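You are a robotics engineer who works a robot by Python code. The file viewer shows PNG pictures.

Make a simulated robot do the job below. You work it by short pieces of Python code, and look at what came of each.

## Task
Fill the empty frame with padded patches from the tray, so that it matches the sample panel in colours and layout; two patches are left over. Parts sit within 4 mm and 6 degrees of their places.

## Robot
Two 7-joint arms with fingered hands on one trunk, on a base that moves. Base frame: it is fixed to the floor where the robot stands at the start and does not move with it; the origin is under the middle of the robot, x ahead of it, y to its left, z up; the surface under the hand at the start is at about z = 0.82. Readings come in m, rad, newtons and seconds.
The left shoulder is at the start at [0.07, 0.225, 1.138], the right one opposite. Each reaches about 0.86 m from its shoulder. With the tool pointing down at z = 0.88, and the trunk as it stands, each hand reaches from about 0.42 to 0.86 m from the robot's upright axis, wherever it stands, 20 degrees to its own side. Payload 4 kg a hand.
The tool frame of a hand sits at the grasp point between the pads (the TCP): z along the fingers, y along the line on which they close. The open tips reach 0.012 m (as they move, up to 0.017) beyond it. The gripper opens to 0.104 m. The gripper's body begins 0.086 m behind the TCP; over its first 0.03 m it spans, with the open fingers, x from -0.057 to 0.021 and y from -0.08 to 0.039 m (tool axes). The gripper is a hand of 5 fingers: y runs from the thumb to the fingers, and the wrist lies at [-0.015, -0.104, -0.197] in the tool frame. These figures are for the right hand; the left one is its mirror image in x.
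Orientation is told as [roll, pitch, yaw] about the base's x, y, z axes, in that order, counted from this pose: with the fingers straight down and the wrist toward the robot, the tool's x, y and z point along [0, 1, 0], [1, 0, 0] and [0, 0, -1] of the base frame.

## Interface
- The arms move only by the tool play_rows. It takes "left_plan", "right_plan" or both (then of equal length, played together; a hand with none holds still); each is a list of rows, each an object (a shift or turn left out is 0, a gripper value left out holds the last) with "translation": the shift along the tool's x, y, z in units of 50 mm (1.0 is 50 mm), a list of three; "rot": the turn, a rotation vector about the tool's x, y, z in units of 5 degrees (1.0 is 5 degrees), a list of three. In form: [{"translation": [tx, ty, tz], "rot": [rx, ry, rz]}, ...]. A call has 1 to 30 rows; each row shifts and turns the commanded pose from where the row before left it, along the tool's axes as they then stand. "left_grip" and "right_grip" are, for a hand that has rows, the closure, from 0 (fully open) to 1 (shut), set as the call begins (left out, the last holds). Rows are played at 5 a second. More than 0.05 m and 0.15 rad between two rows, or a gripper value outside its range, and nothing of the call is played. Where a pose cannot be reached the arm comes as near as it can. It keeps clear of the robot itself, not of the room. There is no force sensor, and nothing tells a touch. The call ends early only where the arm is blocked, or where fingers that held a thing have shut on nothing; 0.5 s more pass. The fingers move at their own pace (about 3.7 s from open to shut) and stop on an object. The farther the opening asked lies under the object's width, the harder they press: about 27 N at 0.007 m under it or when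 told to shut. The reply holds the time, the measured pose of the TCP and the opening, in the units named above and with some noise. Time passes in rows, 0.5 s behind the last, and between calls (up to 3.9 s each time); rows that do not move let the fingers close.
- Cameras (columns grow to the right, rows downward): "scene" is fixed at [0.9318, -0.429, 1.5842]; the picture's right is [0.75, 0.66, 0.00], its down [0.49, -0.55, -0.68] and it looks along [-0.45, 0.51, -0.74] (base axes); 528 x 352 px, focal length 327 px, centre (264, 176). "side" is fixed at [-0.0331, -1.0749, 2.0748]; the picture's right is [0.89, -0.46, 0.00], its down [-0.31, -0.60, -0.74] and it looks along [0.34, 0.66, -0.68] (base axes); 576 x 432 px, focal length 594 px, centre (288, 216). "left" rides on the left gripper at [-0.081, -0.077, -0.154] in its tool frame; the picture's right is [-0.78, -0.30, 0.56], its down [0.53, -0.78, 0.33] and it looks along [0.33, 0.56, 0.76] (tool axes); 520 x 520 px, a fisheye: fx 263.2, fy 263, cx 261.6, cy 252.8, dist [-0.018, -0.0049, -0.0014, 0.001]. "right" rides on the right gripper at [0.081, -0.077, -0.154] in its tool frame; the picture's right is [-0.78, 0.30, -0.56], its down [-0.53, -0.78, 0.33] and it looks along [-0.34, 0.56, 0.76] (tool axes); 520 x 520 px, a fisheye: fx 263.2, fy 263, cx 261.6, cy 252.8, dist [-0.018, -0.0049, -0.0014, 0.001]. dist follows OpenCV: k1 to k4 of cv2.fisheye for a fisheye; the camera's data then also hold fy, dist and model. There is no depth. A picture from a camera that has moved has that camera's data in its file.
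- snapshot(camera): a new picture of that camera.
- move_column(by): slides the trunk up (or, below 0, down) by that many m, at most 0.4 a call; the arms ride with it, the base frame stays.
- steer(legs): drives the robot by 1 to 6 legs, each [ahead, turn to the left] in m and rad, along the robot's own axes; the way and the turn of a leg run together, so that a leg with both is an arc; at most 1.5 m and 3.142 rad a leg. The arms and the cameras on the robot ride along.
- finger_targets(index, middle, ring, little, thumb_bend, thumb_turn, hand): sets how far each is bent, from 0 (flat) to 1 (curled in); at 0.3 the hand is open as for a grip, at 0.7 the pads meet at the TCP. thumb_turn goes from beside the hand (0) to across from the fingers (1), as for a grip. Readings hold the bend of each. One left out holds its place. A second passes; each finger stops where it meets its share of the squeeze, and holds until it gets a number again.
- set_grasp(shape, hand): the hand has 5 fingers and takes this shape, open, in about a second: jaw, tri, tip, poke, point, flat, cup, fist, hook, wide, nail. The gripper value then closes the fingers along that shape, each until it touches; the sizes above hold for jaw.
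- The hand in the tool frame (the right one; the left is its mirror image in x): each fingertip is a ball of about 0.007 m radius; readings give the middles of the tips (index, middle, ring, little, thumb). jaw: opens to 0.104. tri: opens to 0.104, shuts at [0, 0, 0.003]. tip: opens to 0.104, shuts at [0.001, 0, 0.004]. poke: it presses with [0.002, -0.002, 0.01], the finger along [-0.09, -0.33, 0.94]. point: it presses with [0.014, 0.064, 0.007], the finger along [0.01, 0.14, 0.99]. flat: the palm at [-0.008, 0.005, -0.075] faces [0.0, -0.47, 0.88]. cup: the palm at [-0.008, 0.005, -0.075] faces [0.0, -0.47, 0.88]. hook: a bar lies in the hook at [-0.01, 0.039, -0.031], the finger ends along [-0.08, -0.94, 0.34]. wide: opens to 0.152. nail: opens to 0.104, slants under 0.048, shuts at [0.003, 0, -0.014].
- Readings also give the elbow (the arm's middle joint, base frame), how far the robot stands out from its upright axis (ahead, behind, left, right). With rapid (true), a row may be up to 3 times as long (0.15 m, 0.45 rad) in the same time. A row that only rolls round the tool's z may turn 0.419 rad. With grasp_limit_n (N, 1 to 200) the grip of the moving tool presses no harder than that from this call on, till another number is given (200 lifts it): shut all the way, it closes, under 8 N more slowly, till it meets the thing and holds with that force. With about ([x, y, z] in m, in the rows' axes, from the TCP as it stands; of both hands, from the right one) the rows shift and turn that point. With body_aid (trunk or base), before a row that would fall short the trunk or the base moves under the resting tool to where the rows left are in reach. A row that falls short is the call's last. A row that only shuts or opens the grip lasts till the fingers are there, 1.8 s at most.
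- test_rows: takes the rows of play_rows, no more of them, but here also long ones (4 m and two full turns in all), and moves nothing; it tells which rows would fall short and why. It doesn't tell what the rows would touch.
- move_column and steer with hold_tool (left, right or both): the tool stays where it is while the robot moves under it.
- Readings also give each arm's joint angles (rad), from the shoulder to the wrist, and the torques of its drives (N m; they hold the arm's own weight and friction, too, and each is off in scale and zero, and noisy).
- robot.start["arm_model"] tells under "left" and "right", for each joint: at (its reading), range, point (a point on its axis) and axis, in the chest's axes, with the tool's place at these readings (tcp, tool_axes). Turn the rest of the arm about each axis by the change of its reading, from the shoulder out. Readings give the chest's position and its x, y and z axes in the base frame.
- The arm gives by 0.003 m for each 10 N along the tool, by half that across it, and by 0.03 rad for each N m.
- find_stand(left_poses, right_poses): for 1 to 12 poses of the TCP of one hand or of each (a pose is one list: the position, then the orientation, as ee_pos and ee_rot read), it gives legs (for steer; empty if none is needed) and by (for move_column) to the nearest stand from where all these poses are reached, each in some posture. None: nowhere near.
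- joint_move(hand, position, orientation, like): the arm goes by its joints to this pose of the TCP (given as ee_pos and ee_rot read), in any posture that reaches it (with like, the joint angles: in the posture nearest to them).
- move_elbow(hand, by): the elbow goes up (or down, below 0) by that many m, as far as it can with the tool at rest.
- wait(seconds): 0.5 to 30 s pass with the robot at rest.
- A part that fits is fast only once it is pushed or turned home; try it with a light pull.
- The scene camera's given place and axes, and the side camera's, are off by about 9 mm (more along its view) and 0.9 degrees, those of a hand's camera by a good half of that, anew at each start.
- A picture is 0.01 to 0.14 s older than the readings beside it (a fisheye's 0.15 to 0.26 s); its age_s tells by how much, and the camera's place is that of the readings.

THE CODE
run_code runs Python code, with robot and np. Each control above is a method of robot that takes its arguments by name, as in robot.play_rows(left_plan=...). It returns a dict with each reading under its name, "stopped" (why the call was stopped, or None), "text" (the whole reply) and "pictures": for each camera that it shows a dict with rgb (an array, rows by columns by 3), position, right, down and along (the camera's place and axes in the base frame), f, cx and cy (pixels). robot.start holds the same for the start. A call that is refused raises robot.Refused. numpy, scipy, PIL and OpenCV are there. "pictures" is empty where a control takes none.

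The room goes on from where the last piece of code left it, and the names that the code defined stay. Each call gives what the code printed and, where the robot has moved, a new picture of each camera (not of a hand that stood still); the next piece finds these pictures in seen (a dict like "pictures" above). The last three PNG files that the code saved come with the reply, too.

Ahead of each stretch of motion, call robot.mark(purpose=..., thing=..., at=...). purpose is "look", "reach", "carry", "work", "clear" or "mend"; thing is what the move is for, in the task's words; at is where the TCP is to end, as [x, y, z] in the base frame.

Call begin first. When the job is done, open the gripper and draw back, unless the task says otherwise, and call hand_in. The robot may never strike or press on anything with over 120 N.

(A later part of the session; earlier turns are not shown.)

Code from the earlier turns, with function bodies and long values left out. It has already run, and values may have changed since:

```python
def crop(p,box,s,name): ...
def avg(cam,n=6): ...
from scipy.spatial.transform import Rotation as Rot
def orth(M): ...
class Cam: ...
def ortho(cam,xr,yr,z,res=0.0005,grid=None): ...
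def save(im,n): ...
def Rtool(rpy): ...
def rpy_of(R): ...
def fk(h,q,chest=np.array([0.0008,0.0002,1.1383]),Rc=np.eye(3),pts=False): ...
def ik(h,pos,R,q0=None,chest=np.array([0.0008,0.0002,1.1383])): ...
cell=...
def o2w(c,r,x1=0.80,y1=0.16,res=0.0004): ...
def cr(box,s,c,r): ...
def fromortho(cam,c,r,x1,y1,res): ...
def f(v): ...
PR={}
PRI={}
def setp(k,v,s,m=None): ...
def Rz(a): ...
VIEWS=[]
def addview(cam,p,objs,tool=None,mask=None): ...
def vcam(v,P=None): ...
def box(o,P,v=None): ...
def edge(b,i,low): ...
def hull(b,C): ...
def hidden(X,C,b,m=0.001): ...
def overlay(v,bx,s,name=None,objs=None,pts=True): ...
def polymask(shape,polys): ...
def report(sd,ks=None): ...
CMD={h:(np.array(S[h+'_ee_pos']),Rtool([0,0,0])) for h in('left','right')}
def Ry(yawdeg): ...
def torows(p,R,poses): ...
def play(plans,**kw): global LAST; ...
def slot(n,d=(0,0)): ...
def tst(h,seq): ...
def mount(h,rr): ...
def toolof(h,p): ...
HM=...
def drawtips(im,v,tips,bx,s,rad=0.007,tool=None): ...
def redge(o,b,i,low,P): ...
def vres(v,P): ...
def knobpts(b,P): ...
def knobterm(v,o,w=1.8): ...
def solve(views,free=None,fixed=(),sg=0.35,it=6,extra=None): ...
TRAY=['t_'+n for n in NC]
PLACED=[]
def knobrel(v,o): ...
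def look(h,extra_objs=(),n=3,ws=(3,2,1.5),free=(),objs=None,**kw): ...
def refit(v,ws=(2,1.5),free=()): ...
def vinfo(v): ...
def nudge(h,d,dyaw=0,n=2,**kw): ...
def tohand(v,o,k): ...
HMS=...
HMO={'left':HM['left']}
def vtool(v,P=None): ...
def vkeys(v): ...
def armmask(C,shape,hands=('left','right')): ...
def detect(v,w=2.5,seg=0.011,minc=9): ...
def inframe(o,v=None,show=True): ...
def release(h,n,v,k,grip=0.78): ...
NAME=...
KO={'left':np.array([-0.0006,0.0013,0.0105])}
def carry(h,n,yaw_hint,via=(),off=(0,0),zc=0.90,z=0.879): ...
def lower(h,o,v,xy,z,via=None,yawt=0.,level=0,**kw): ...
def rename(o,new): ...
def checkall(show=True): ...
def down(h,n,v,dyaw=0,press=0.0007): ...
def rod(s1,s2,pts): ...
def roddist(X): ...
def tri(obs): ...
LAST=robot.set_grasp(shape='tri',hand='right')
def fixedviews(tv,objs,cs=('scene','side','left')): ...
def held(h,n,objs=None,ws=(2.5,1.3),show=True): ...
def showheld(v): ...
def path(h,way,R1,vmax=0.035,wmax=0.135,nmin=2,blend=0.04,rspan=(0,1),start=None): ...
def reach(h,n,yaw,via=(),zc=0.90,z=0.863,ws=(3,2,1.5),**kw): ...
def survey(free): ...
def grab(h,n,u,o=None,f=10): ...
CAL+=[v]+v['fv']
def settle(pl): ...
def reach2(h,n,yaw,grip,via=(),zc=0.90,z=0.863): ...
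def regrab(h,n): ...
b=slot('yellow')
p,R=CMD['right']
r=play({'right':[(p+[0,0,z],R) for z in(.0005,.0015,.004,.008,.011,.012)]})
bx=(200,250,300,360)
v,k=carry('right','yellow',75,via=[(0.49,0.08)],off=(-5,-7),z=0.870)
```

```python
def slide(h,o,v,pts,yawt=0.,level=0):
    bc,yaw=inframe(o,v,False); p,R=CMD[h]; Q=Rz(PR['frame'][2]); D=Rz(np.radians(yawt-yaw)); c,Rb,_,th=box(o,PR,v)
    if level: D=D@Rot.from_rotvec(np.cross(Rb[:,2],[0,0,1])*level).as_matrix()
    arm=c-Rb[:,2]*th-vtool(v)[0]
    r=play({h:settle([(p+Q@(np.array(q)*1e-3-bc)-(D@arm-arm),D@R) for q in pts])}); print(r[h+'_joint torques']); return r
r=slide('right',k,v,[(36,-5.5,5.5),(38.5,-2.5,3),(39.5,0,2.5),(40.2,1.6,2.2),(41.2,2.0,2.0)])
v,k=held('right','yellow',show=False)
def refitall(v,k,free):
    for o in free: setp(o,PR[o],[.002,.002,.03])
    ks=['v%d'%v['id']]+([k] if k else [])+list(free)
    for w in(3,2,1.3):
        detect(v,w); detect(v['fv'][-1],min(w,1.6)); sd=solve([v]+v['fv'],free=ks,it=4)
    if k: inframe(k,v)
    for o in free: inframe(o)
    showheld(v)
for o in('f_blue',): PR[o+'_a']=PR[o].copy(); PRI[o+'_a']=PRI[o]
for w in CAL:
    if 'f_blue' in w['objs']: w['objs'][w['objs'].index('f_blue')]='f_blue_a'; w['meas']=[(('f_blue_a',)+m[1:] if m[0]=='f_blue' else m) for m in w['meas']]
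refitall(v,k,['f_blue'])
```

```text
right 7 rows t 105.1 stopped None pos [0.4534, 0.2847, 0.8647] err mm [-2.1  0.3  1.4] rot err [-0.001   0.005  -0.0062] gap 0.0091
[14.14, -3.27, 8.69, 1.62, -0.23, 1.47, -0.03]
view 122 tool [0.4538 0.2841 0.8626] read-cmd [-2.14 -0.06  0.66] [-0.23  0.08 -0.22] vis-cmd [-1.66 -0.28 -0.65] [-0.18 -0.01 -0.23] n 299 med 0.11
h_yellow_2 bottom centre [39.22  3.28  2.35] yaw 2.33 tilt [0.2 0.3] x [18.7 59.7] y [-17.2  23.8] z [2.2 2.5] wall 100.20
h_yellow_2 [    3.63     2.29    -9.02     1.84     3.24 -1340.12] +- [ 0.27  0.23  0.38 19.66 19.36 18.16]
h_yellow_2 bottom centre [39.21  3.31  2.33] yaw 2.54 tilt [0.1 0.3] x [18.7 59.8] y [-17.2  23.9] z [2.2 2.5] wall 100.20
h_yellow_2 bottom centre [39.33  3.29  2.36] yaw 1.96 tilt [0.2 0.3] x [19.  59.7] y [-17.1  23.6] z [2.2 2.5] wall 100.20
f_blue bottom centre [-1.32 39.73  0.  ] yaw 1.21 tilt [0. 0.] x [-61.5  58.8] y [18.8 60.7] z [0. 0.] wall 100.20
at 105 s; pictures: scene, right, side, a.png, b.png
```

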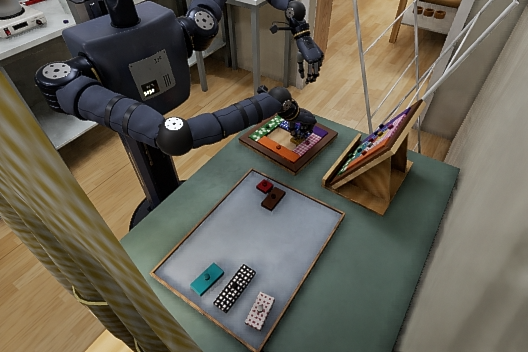

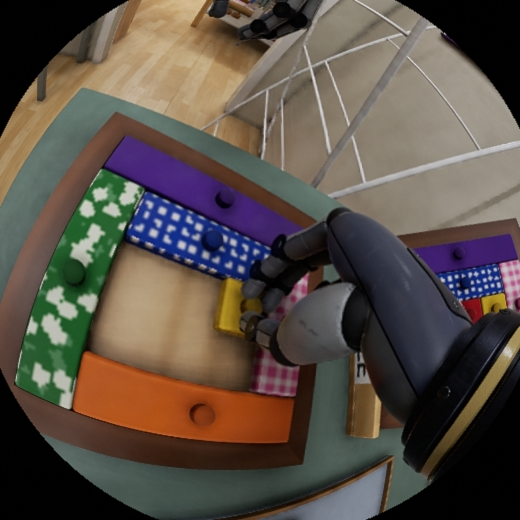

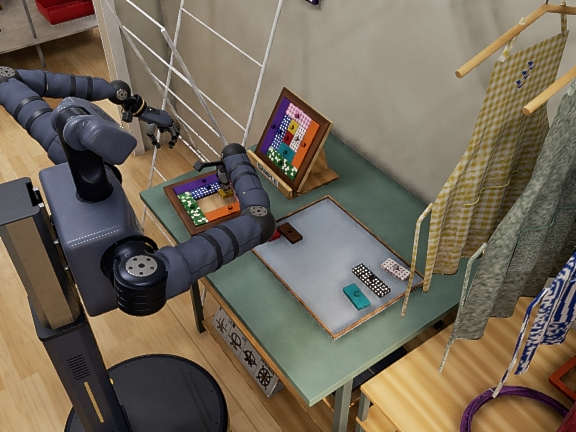

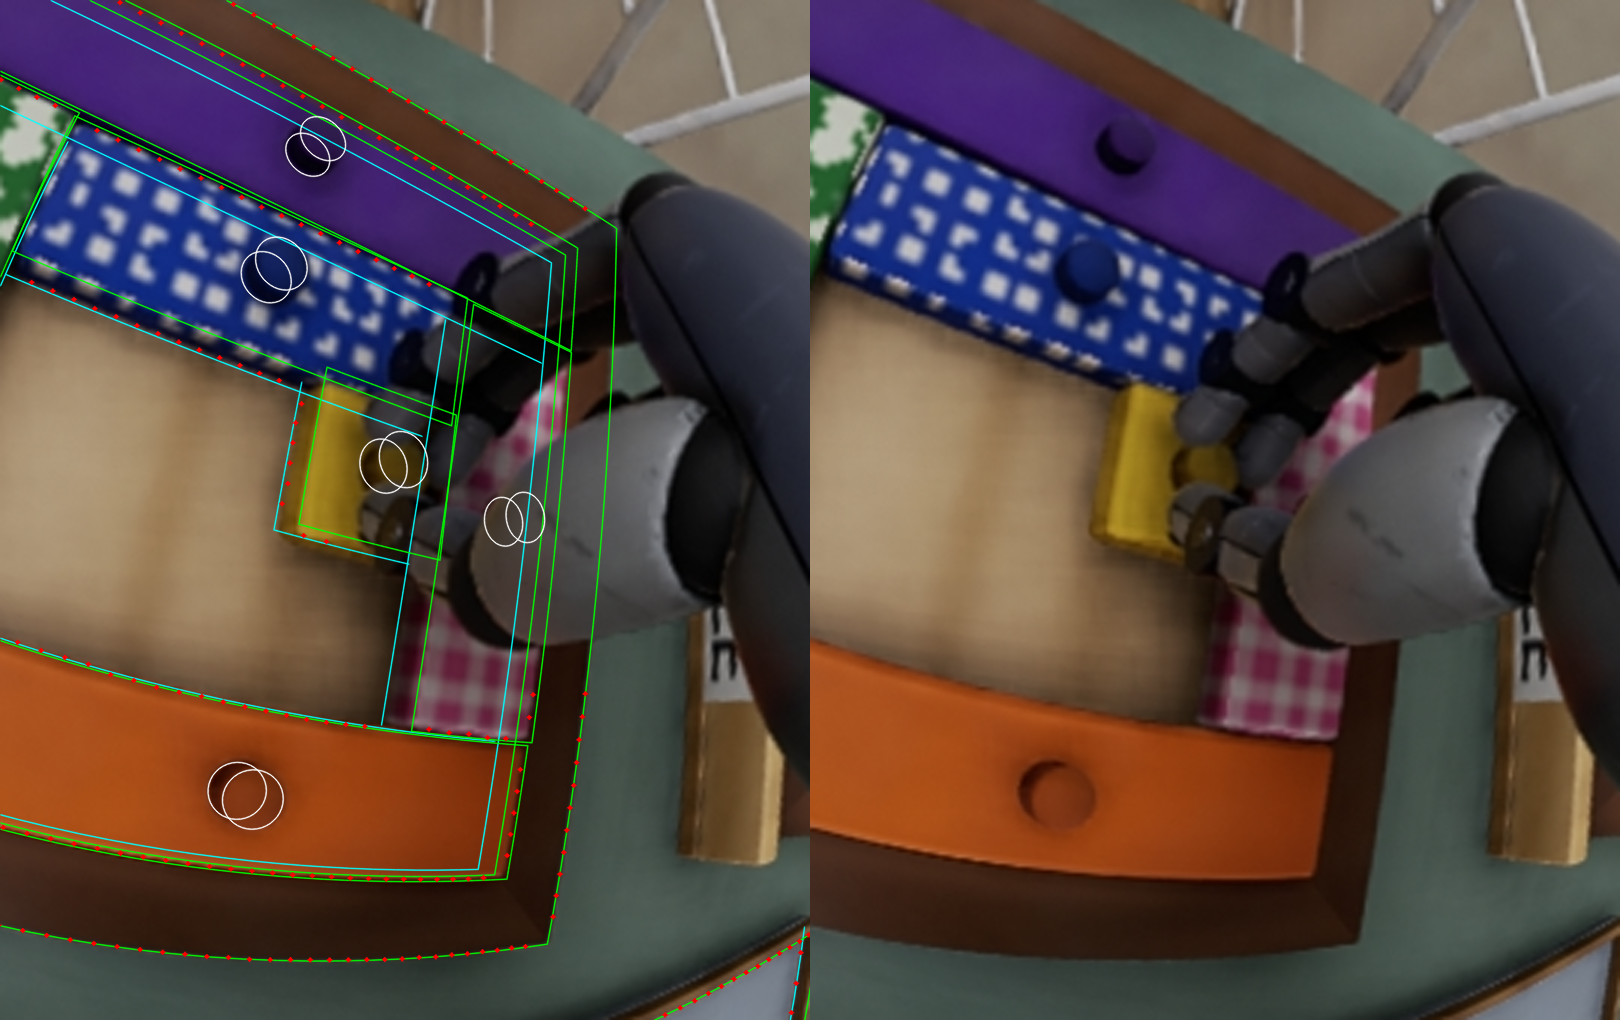

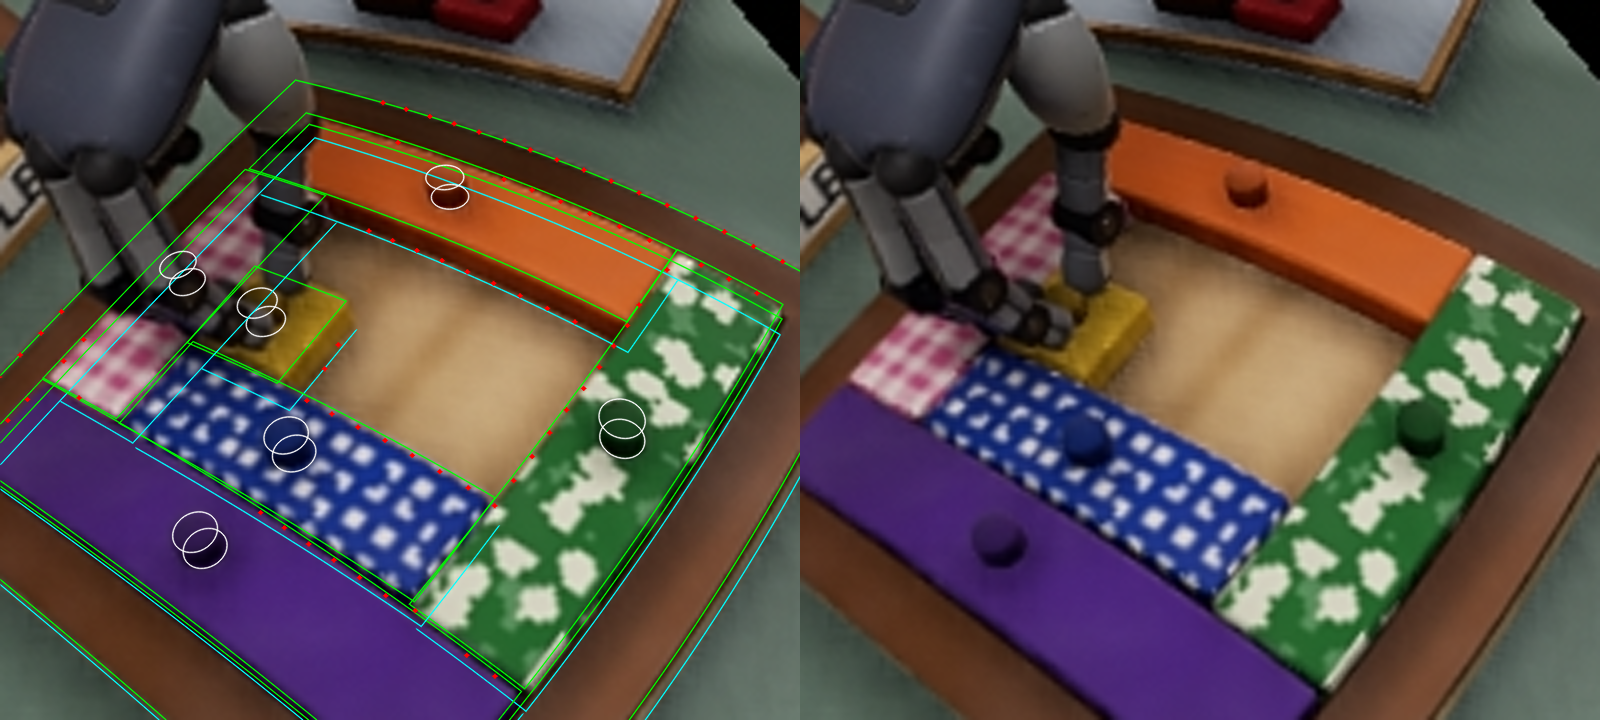

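```python
def force(h,r1,r0):
    q=np.array(r1[h+'_joint angles']); p,_=fk(h,q); J=np.array([(fk(h,q+1e-5*np.eye(7)[i])[0]-p)/1e-5 for i in range(7)])
    dt=np.array(r1[h+'_joint torques'])-r0[h+'_joint torques']; w=1/np.array([.4,.6,.4,.5,.1,.15,.07])
    return np.round(np.linalg.lstsq(J*w[:,None],dt*w,rcond=None)[0],1)
print('yellow',force('right',LAST,VIEWS[118]['read']),'pink',force('right',VIEWS[105]['read'],VIEWS[97]['read']),'orange',force('right',VIEWS[82]['read'],VIEWS[74]['read']),'purple',force('left',VIEWS[34]['read'],VIEWS[28]['read']))
bx=(200,250,300,360); save(np.hstack([overlay(VIEWS[118],bx,7,objs=[],pts=False),overlay(v,bx,7,objs=[],pts=False)]),'c.png')
```

```text
yellow [2.  3.  0.1] pink [1.7 0.2 0.4] orange [-1.6 -4.5 -1.7] purple [-1.8  4.5 -1.9]
at 105 s; pictures: c.png
```

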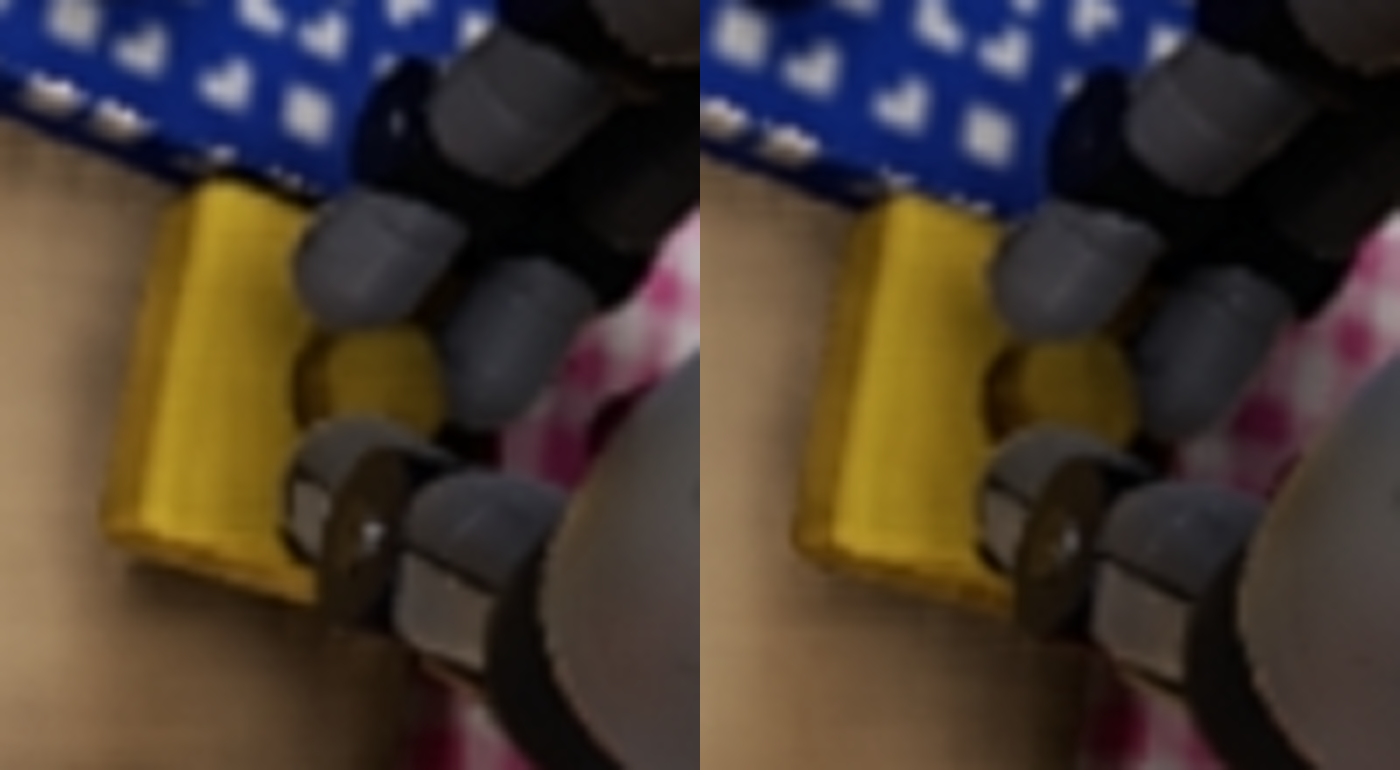

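```python
p,R=CMD['right']; r=play({'right':[(p+[.0003,-.0004,-.0008],R),(p+[.0003,-.0004,-.0016],R),(p+[.0003,-.0004,-.0016],R)]}); print(force('right',r,VIEWS[118]['read']))
def release(h,n,guess,grip=0.76,free=()):
    p=CMD[h][0]; robot.mark(purpose='clear',thing=NAME[n],at=[float(p[0]),float(p[1]),float(p[2]+.01)])
    r=play({h:[CMD[h]]},**{h+'_grip':grip}); HM[h]=HMO[h]; print(r[h+'_fingertips'])
    setp('f_'+n,[guess[0]*1e-3,guess[1]*1e-3,np.radians(guess[2]+cell[n][3])],[.002,.002,.03]); PLACED.append('f_'+n)
    u=look(h,free=['f_'+n]+list(free),ws=(2,1.3)); u['fv']=fixedviews(u,['fin','fout']+PLACED); inframe('f_'+n); print(knobrel(u,'f_'+n)); showheld(u); return u
u=release('right','yellow',(40.2,1.0,1))
```

```text
right 3 rows t 105.8 stopped None pos [0.4539, 0.2846, 0.8643] err mm [-1.9  0.6  2.6] rot err [ 0.      0.004  -0.0032] gap 0.0091
[ 3.7  2.5 -2.7]
right 1 rows t 107.3 stopped None pos [0.4563, 0.2846, 0.8624] err mm [0.5 0.6 0.7] rot err [-0.002   0.     -0.0062] gap 0.0261
[[0.0087, 0.0193, 0.0032], [-0.0096, 0.0192, 0.0037], [-0.0247, -0.0069, -0.0586], [-0.0366, -0.0083, -0.0617], [-0.0006, -0.0197, 0.0024]]
view 126 tool [0.4571 0.2842 0.8602] read-cmd [ 0.31 -0.09 -0.57] [-0.09 -0.06 -0.29] vis-cmd [ 1.36  0.19 -1.45] [-0.06 -0.12 -0.3 ] n 298 med 0.12
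f_yellow bottom centre [39.8   1.02  0.  ] yaw 0.25 tilt [0. 0.] x [20.  59.6] y [-18.8  20.8] z [0. 0.] wall 100.20
[0.0046 0.0008 0.009 ]
at 107 s; pictures: scene, right, side, a.png, b.png
```

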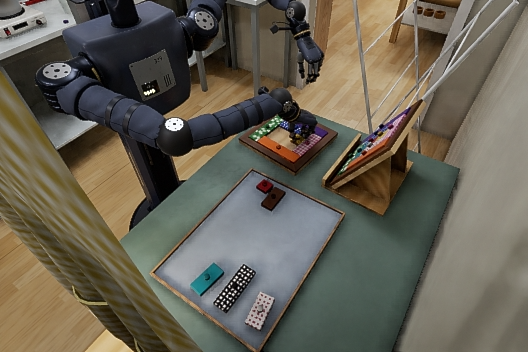

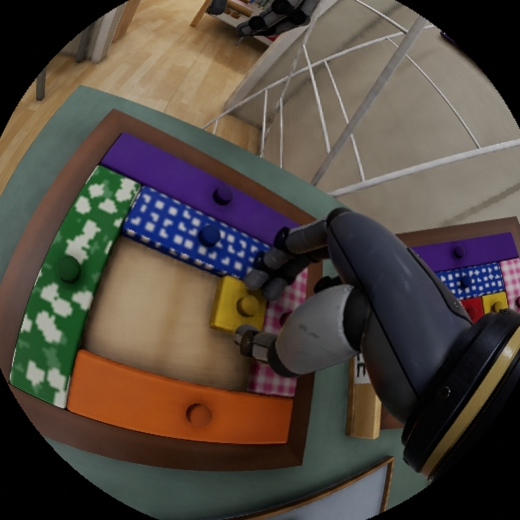

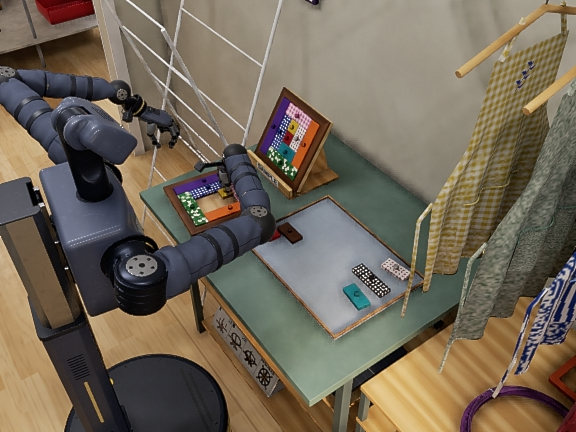

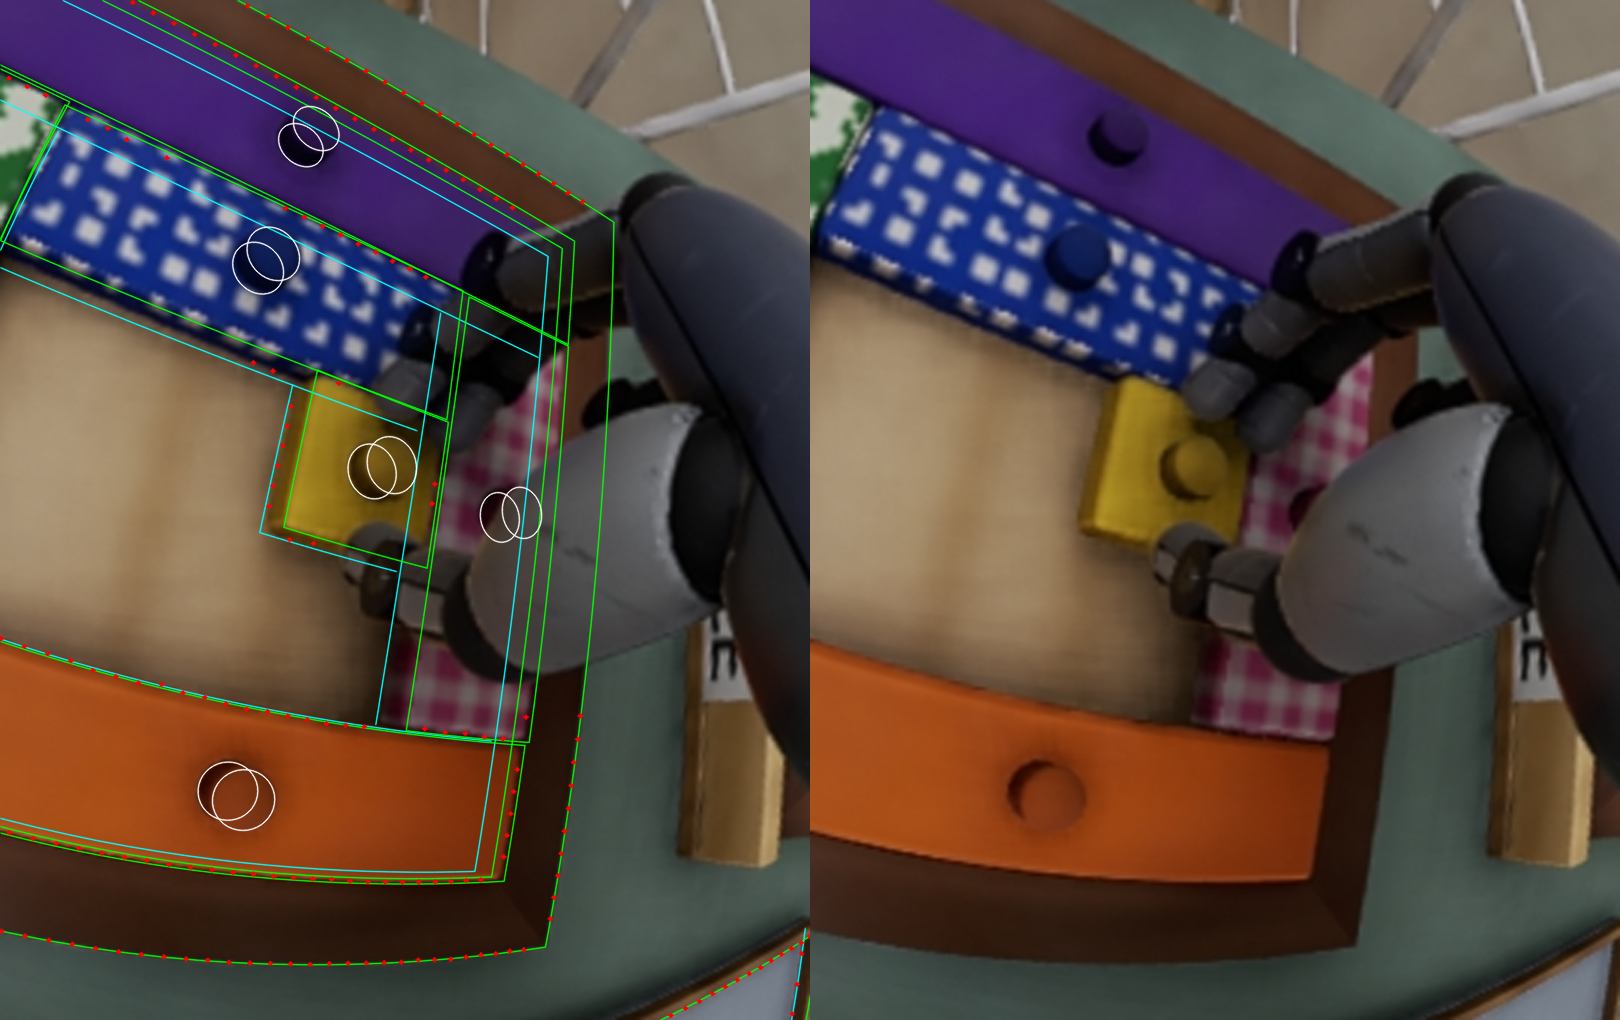

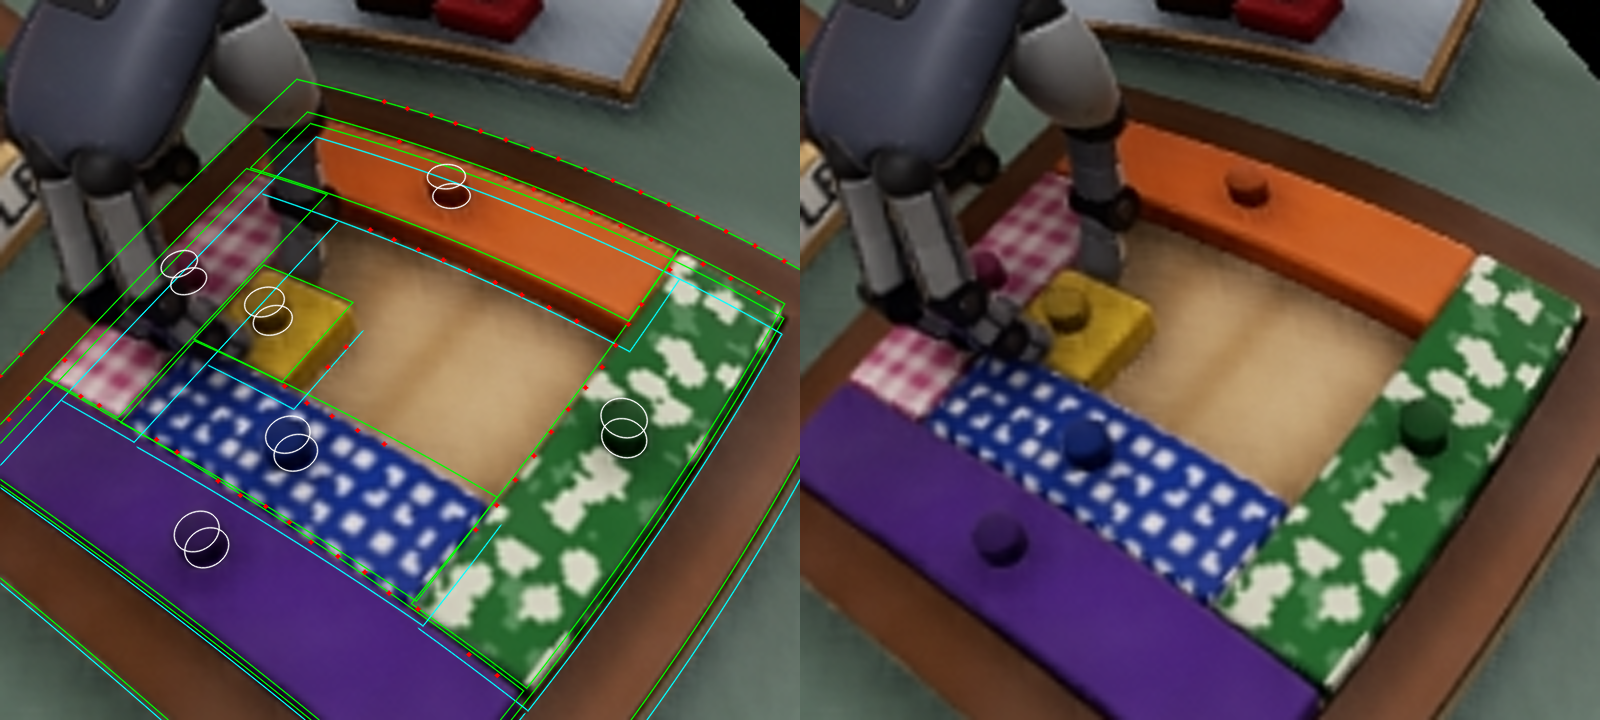

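```python
v=reach2('right','red',70,0.79)
PR['f_blue'][:]=[-0.001,0.0405,0]
fv=survey(['f_yellow','f_blue','f_pink'])
```

```text
right 2 rows t 108.2 stopped None pos [0.4562, 0.2851, 0.8733] err mm [0.4 1.1 1.6] rot err [-0.002   0.     -0.0062] gap 0.0262
right 12 rows t 110.7 stopped None pos [0.5016, 0.0586, 0.8641] err mm [-0.7  0.8  1.1] rot err [ 0.001  -0.004  -0.0007] gap 0.0209
[13.9, -0.1, 9.43, 2.79, 0.03, 0.82, -0.02]
view 130 tool [0.5026 0.0593 0.8675] read-cmd [-0.08  1.65  1.25] [ 0.29 -0.01 -0.05] vis-cmd [0.23 1.56 4.45] [ 0.52 -0.08 -0.12] n 207 med 0.18
knob [-0.0011 -0.0006  0.0263]
scene fin:0/9.00 fout:21/0.08 tin:60/0.10 t_red:2/0.14 t_white:9/0.16 t_teal:16/0.05 t_brown:11/0.13 t_black:21/0.20 f_green:6/0.08 f_purple:8/0.03 f_blue:3/0.16 f_orange:5/0.20 f_pink:4/0.17 f_yellow:0/9.00
side fin:0/9.00 fout:21/0.04 tin:59/0.07 t_red:0/9.00 t_white:9/0.19 t_teal:12/0.04 t_brown:0/9.00 t_black:16/0.10 f_green:9/0.11 f_purple:9/0.18 f_blue:9/0.54 f_orange:3/0.02 f_pink:7/0.14 f_yellow:4/0.10
left fin:0/9.00 fout:41/0.04 tin:22/0.10 t_red:3/0.18 t_white:0/9.00 t_teal:0/9.00 t_brown:3/0.19 t_black:0/9.00 f_green:16/0.13 f_purple:15/0.48 f_blue:12/0.66 f_orange:21/0.13 f_pink:10/0.10 f_yellow:5/0.19
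f_yellow bottom centre [39.64  0.75  0.  ] yaw -0.58 tilt [0. 0.] x [19.7 59.5] y [-19.1  20.6] z [0. 0.] wall 100.20
f_blue bottom centre [-1.68 41.23  0.  ] yaw -0.11 tilt [0. 0.] x [-61.4  58.1] y [21.4 61. ] z [0. 0.] wall 100.20
f_pink bottom centre [80.39  0.05  0.  ] yaw 0.02 tilt [0. 0.] x [ 60.7 100.1] y [-59.7  59.8] z [0. 0.] wall 100.20
at 111 s; pictures: scene, right, side, a.png, b.png
```

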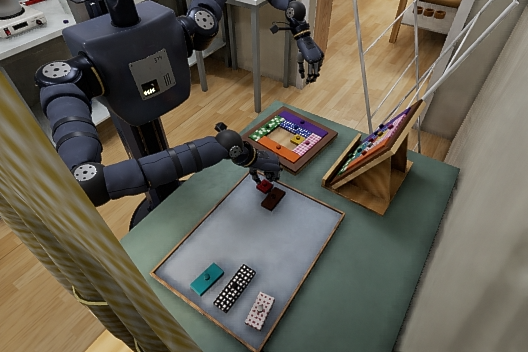

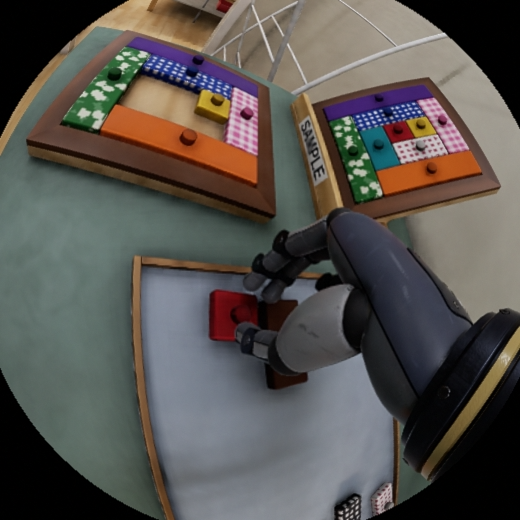

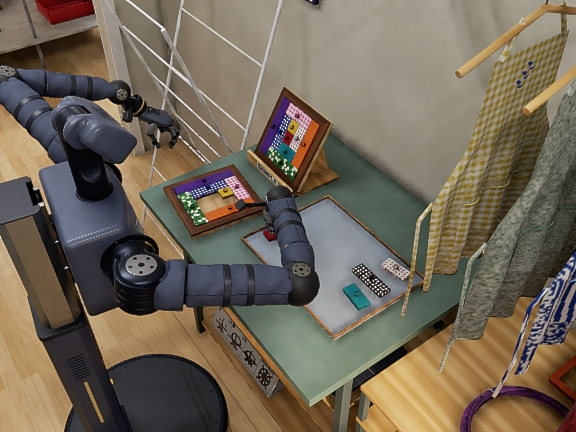

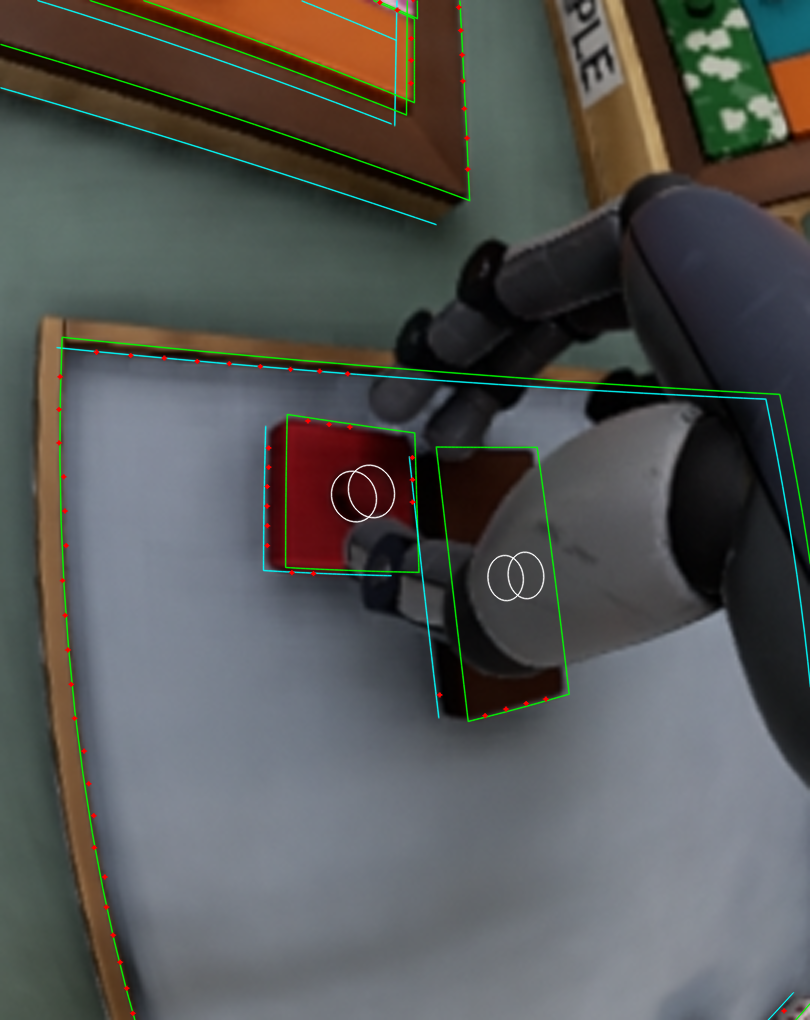

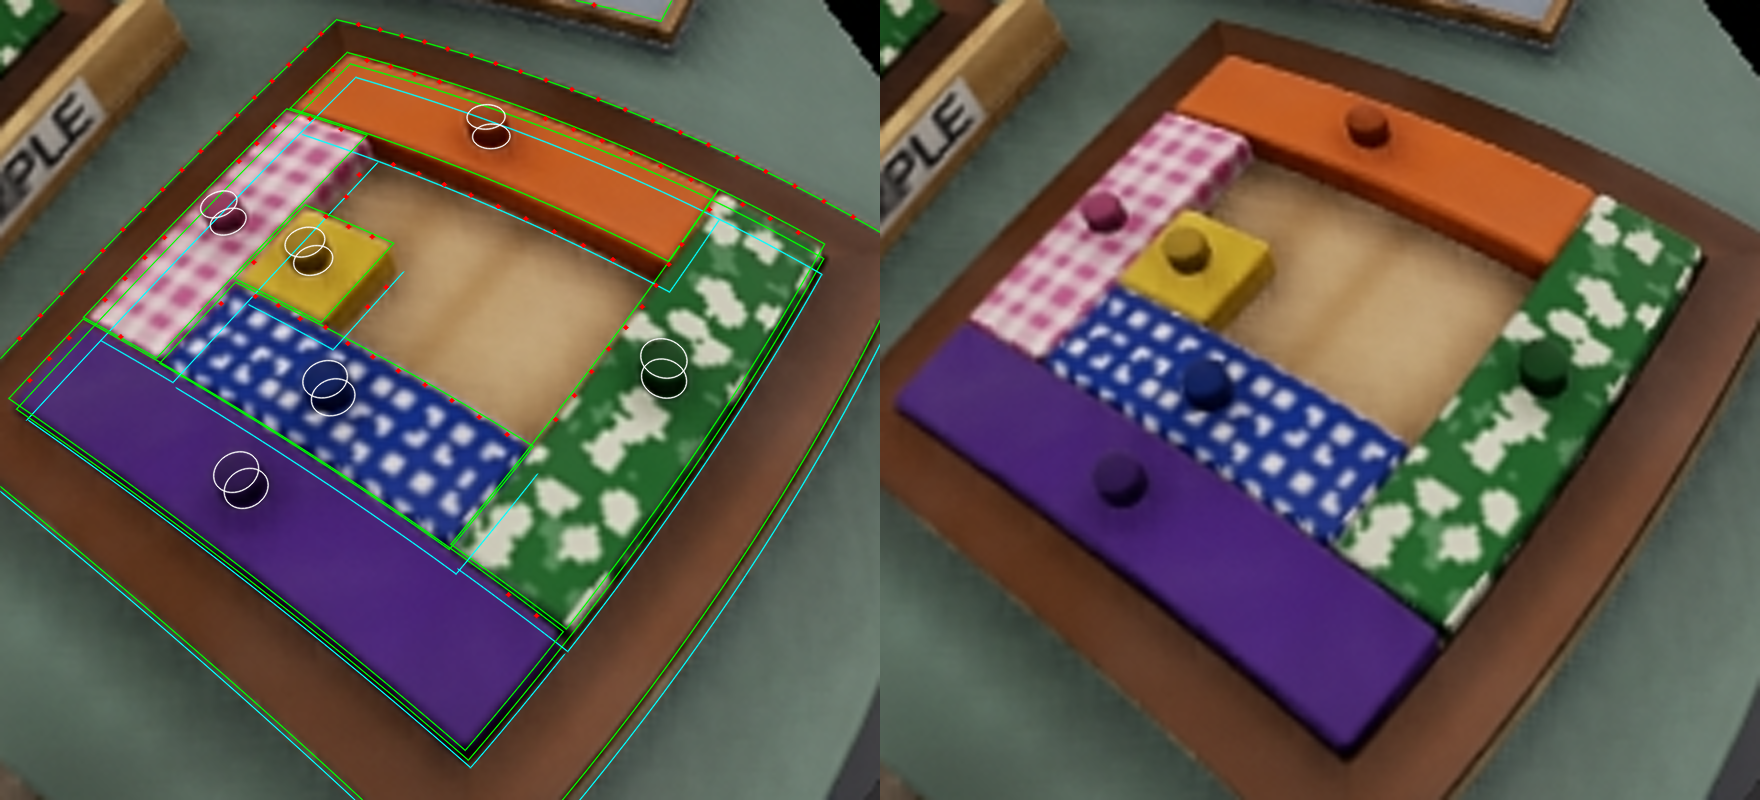

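```python
def down2(h,n,e,z=0.8507):
    p,R=CMD[h]; t=np.r_[PR['t_'+n][:2]-(R@KO[h])[:2]-np.array(e)*1e-3,z]
    r=play({h:settle(path(h,[t],R,vmax=.006,nmin=2))}); print(r[h+'_joint torques'],r[h+'_fingertips'])
    u=look(h); print('knob',knobrel(u,'t_'+n)); return u
u=down2('right','red',(0.5,1.0)); print(force('right',LAST,v['read']))
```

```text
right 6 rows t 112.0 stopped None pos [0.5026, 0.0557, 0.8529] err mm [-0.4 -1.1  2.2] rot err [ 0.001  -0.005  -0.0007] gap 0.0209
[13.36, -1.68, 8.86, 2.39, -0.01, 0.79, -0.07] [[0.0087, 0.0181, 0.005], [-0.0097, 0.0182, 0.0047], [-0.0257, -0.0071, -0.0548], [-0.036, -0.0084, -0.0604], [-0.0002, -0.019, 0.0026]]
view 134 tool [0.5038 0.0567 0.851 ] read-cmd [-0.3  -0.33  2.07] [ 0.3  -0.02  0.  ] vis-cmd [ 0.77 -0.13  0.32] [ 0.45 -0.04 -0.08] n 190 med 0.18
knob [0.001  0.0017 0.0099]
[ 0.6  1.6 -2.2]
at 112 s; pictures: scene, right, side
```

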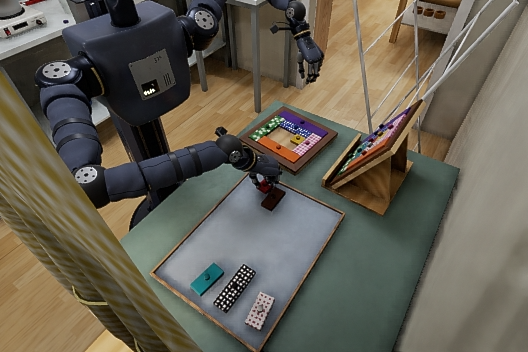

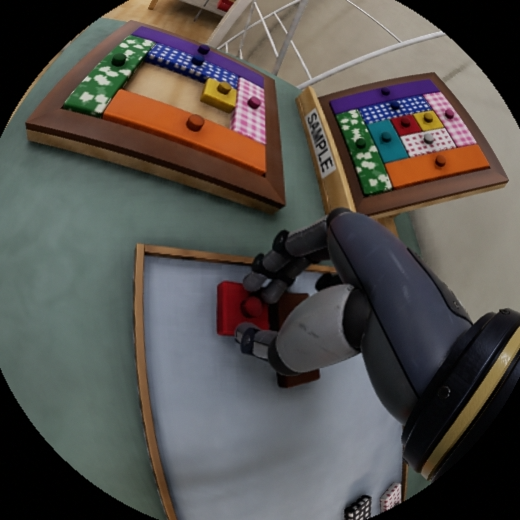

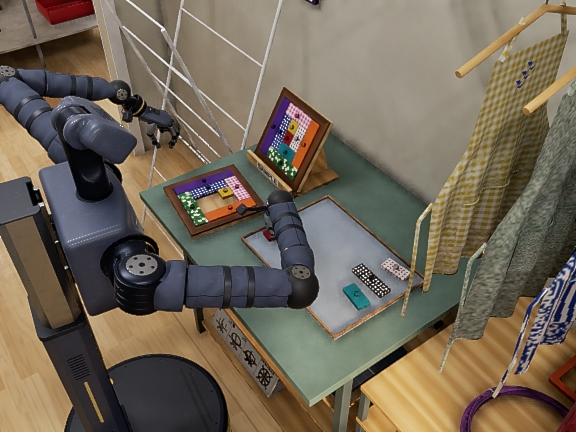

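```python
def grab(h,n,u,o=None,f=10):
    r=play({h:[CMD[h]]*4},**{h+'_grip':1.0},grasp_limit_n=f)
    sp=lambda r:np.array(r[h+'_fingertips'])[:2,1].mean()-r[h+'_fingertips'][4][1]
    if sp(r)>0.0222: print('span',sp(r)); r=play({h:[CMD[h]]*4})
    print('span',sp(r),r[h+'_fingertips'])
    k='h_%s_0'%n; tohand(u,o or 't_'+n,k); TRAY.remove('t_'+n); HM[h]=HMS[h]
    v=regrab(h,n); assert 0.018<sp(r)<0.0235
    return v
def settle(pl): return pl+[pl[-1]]*2
v=grab('right','red',u)
v,k=carry('right','red',72,off=(-6,-5),z=0.871)
```

```text
right 4 rows t 114.1 stopped None pos [0.5027, 0.0558, 0.8528] err mm [-0.3 -1.   2.1] rot err [ 0.001  -0.005  -0.0007] gap 0.0071
span 0.0211 [[0.0085, 0.0088, 0.0042], [-0.0088, 0.0072, 0.0031], [-0.0243, -0.0061, -0.0625], [-0.0359, -0.0069, -0.0697], [0.0004, -0.0131, 0.0029]]
span 0.0211
view 135 tool [0.5039 0.0568 0.8509] read-cmd [-0.1  -0.23  2.07] [ 0.31 -0.01 -0.01] vis-cmd [0.83 0.05 0.2 ] [ 0.46 -0.05 -0.08] n 184 med 0.18
view 135 tool [0.5039 0.0568 0.8509] read-cmd [-0.1  -0.23  2.07] [ 0.31 -0.01 -0.01] vis-cmd [0.84 0.05 0.2 ] [ 0.46 -0.05 -0.08] n 193 med 0.18
h_red_0 [   -0.77     0.55    -9.79    -2.04     7.62 -1273.74] +- [ 0.21  0.15  0.2   4.99  4.99 12.65]
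yaw 74.04621892606711
right 15 rows t 117.3 stopped None pos [0.4071, 0.2811, 0.8694] err mm [-0.7  1.7 -1.6] rot err [-0.001   0.003  -0.0034] gap 0.0061
[[0.0089, 0.0074, 0.0031], [-0.0088, 0.0072, 0.0031], [-0.0245, -0.0039, -0.0653], [-0.037, -0.006, -0.0698], [-0.0001, -0.0145, 0.0032]] [12.81, -2.04, 9.0, 2.86, -0.09, 0.72, -0.03]
view 136 tool [0.4081 0.281  0.8687] read-cmd [ 0.12  2.03 -1.05] [ 0.03 -0.01 -0.19] vis-cmd [ 0.33  1.57 -2.32] [-0.08 -0.08 -0.19] n 262 med 0.1
h_red_1 bottom centre [-6.3  -3.34  7.6 ] yaw 3.09 tilt [-0.   0.1] x [-27.   14.4] y [-24.1  17.4] z [7.5 7.7] wall 100.20
h_red_1 [   -0.82     1.26    -9.76     0.44     3.17 -1216.79] +- [ 0.26  0.2   0.37 19.55 19.   14.33]
h_red_1 bottom centre [-6.32 -3.35  7.67] yaw 3.08 tilt [-0.   0.2] x [-27.   14.4] y [-24.1  17.4] z [7.6 7.8] wall 100.20
at 117 s; pictures: scene, right, side, c.png, a.png, b.png
```

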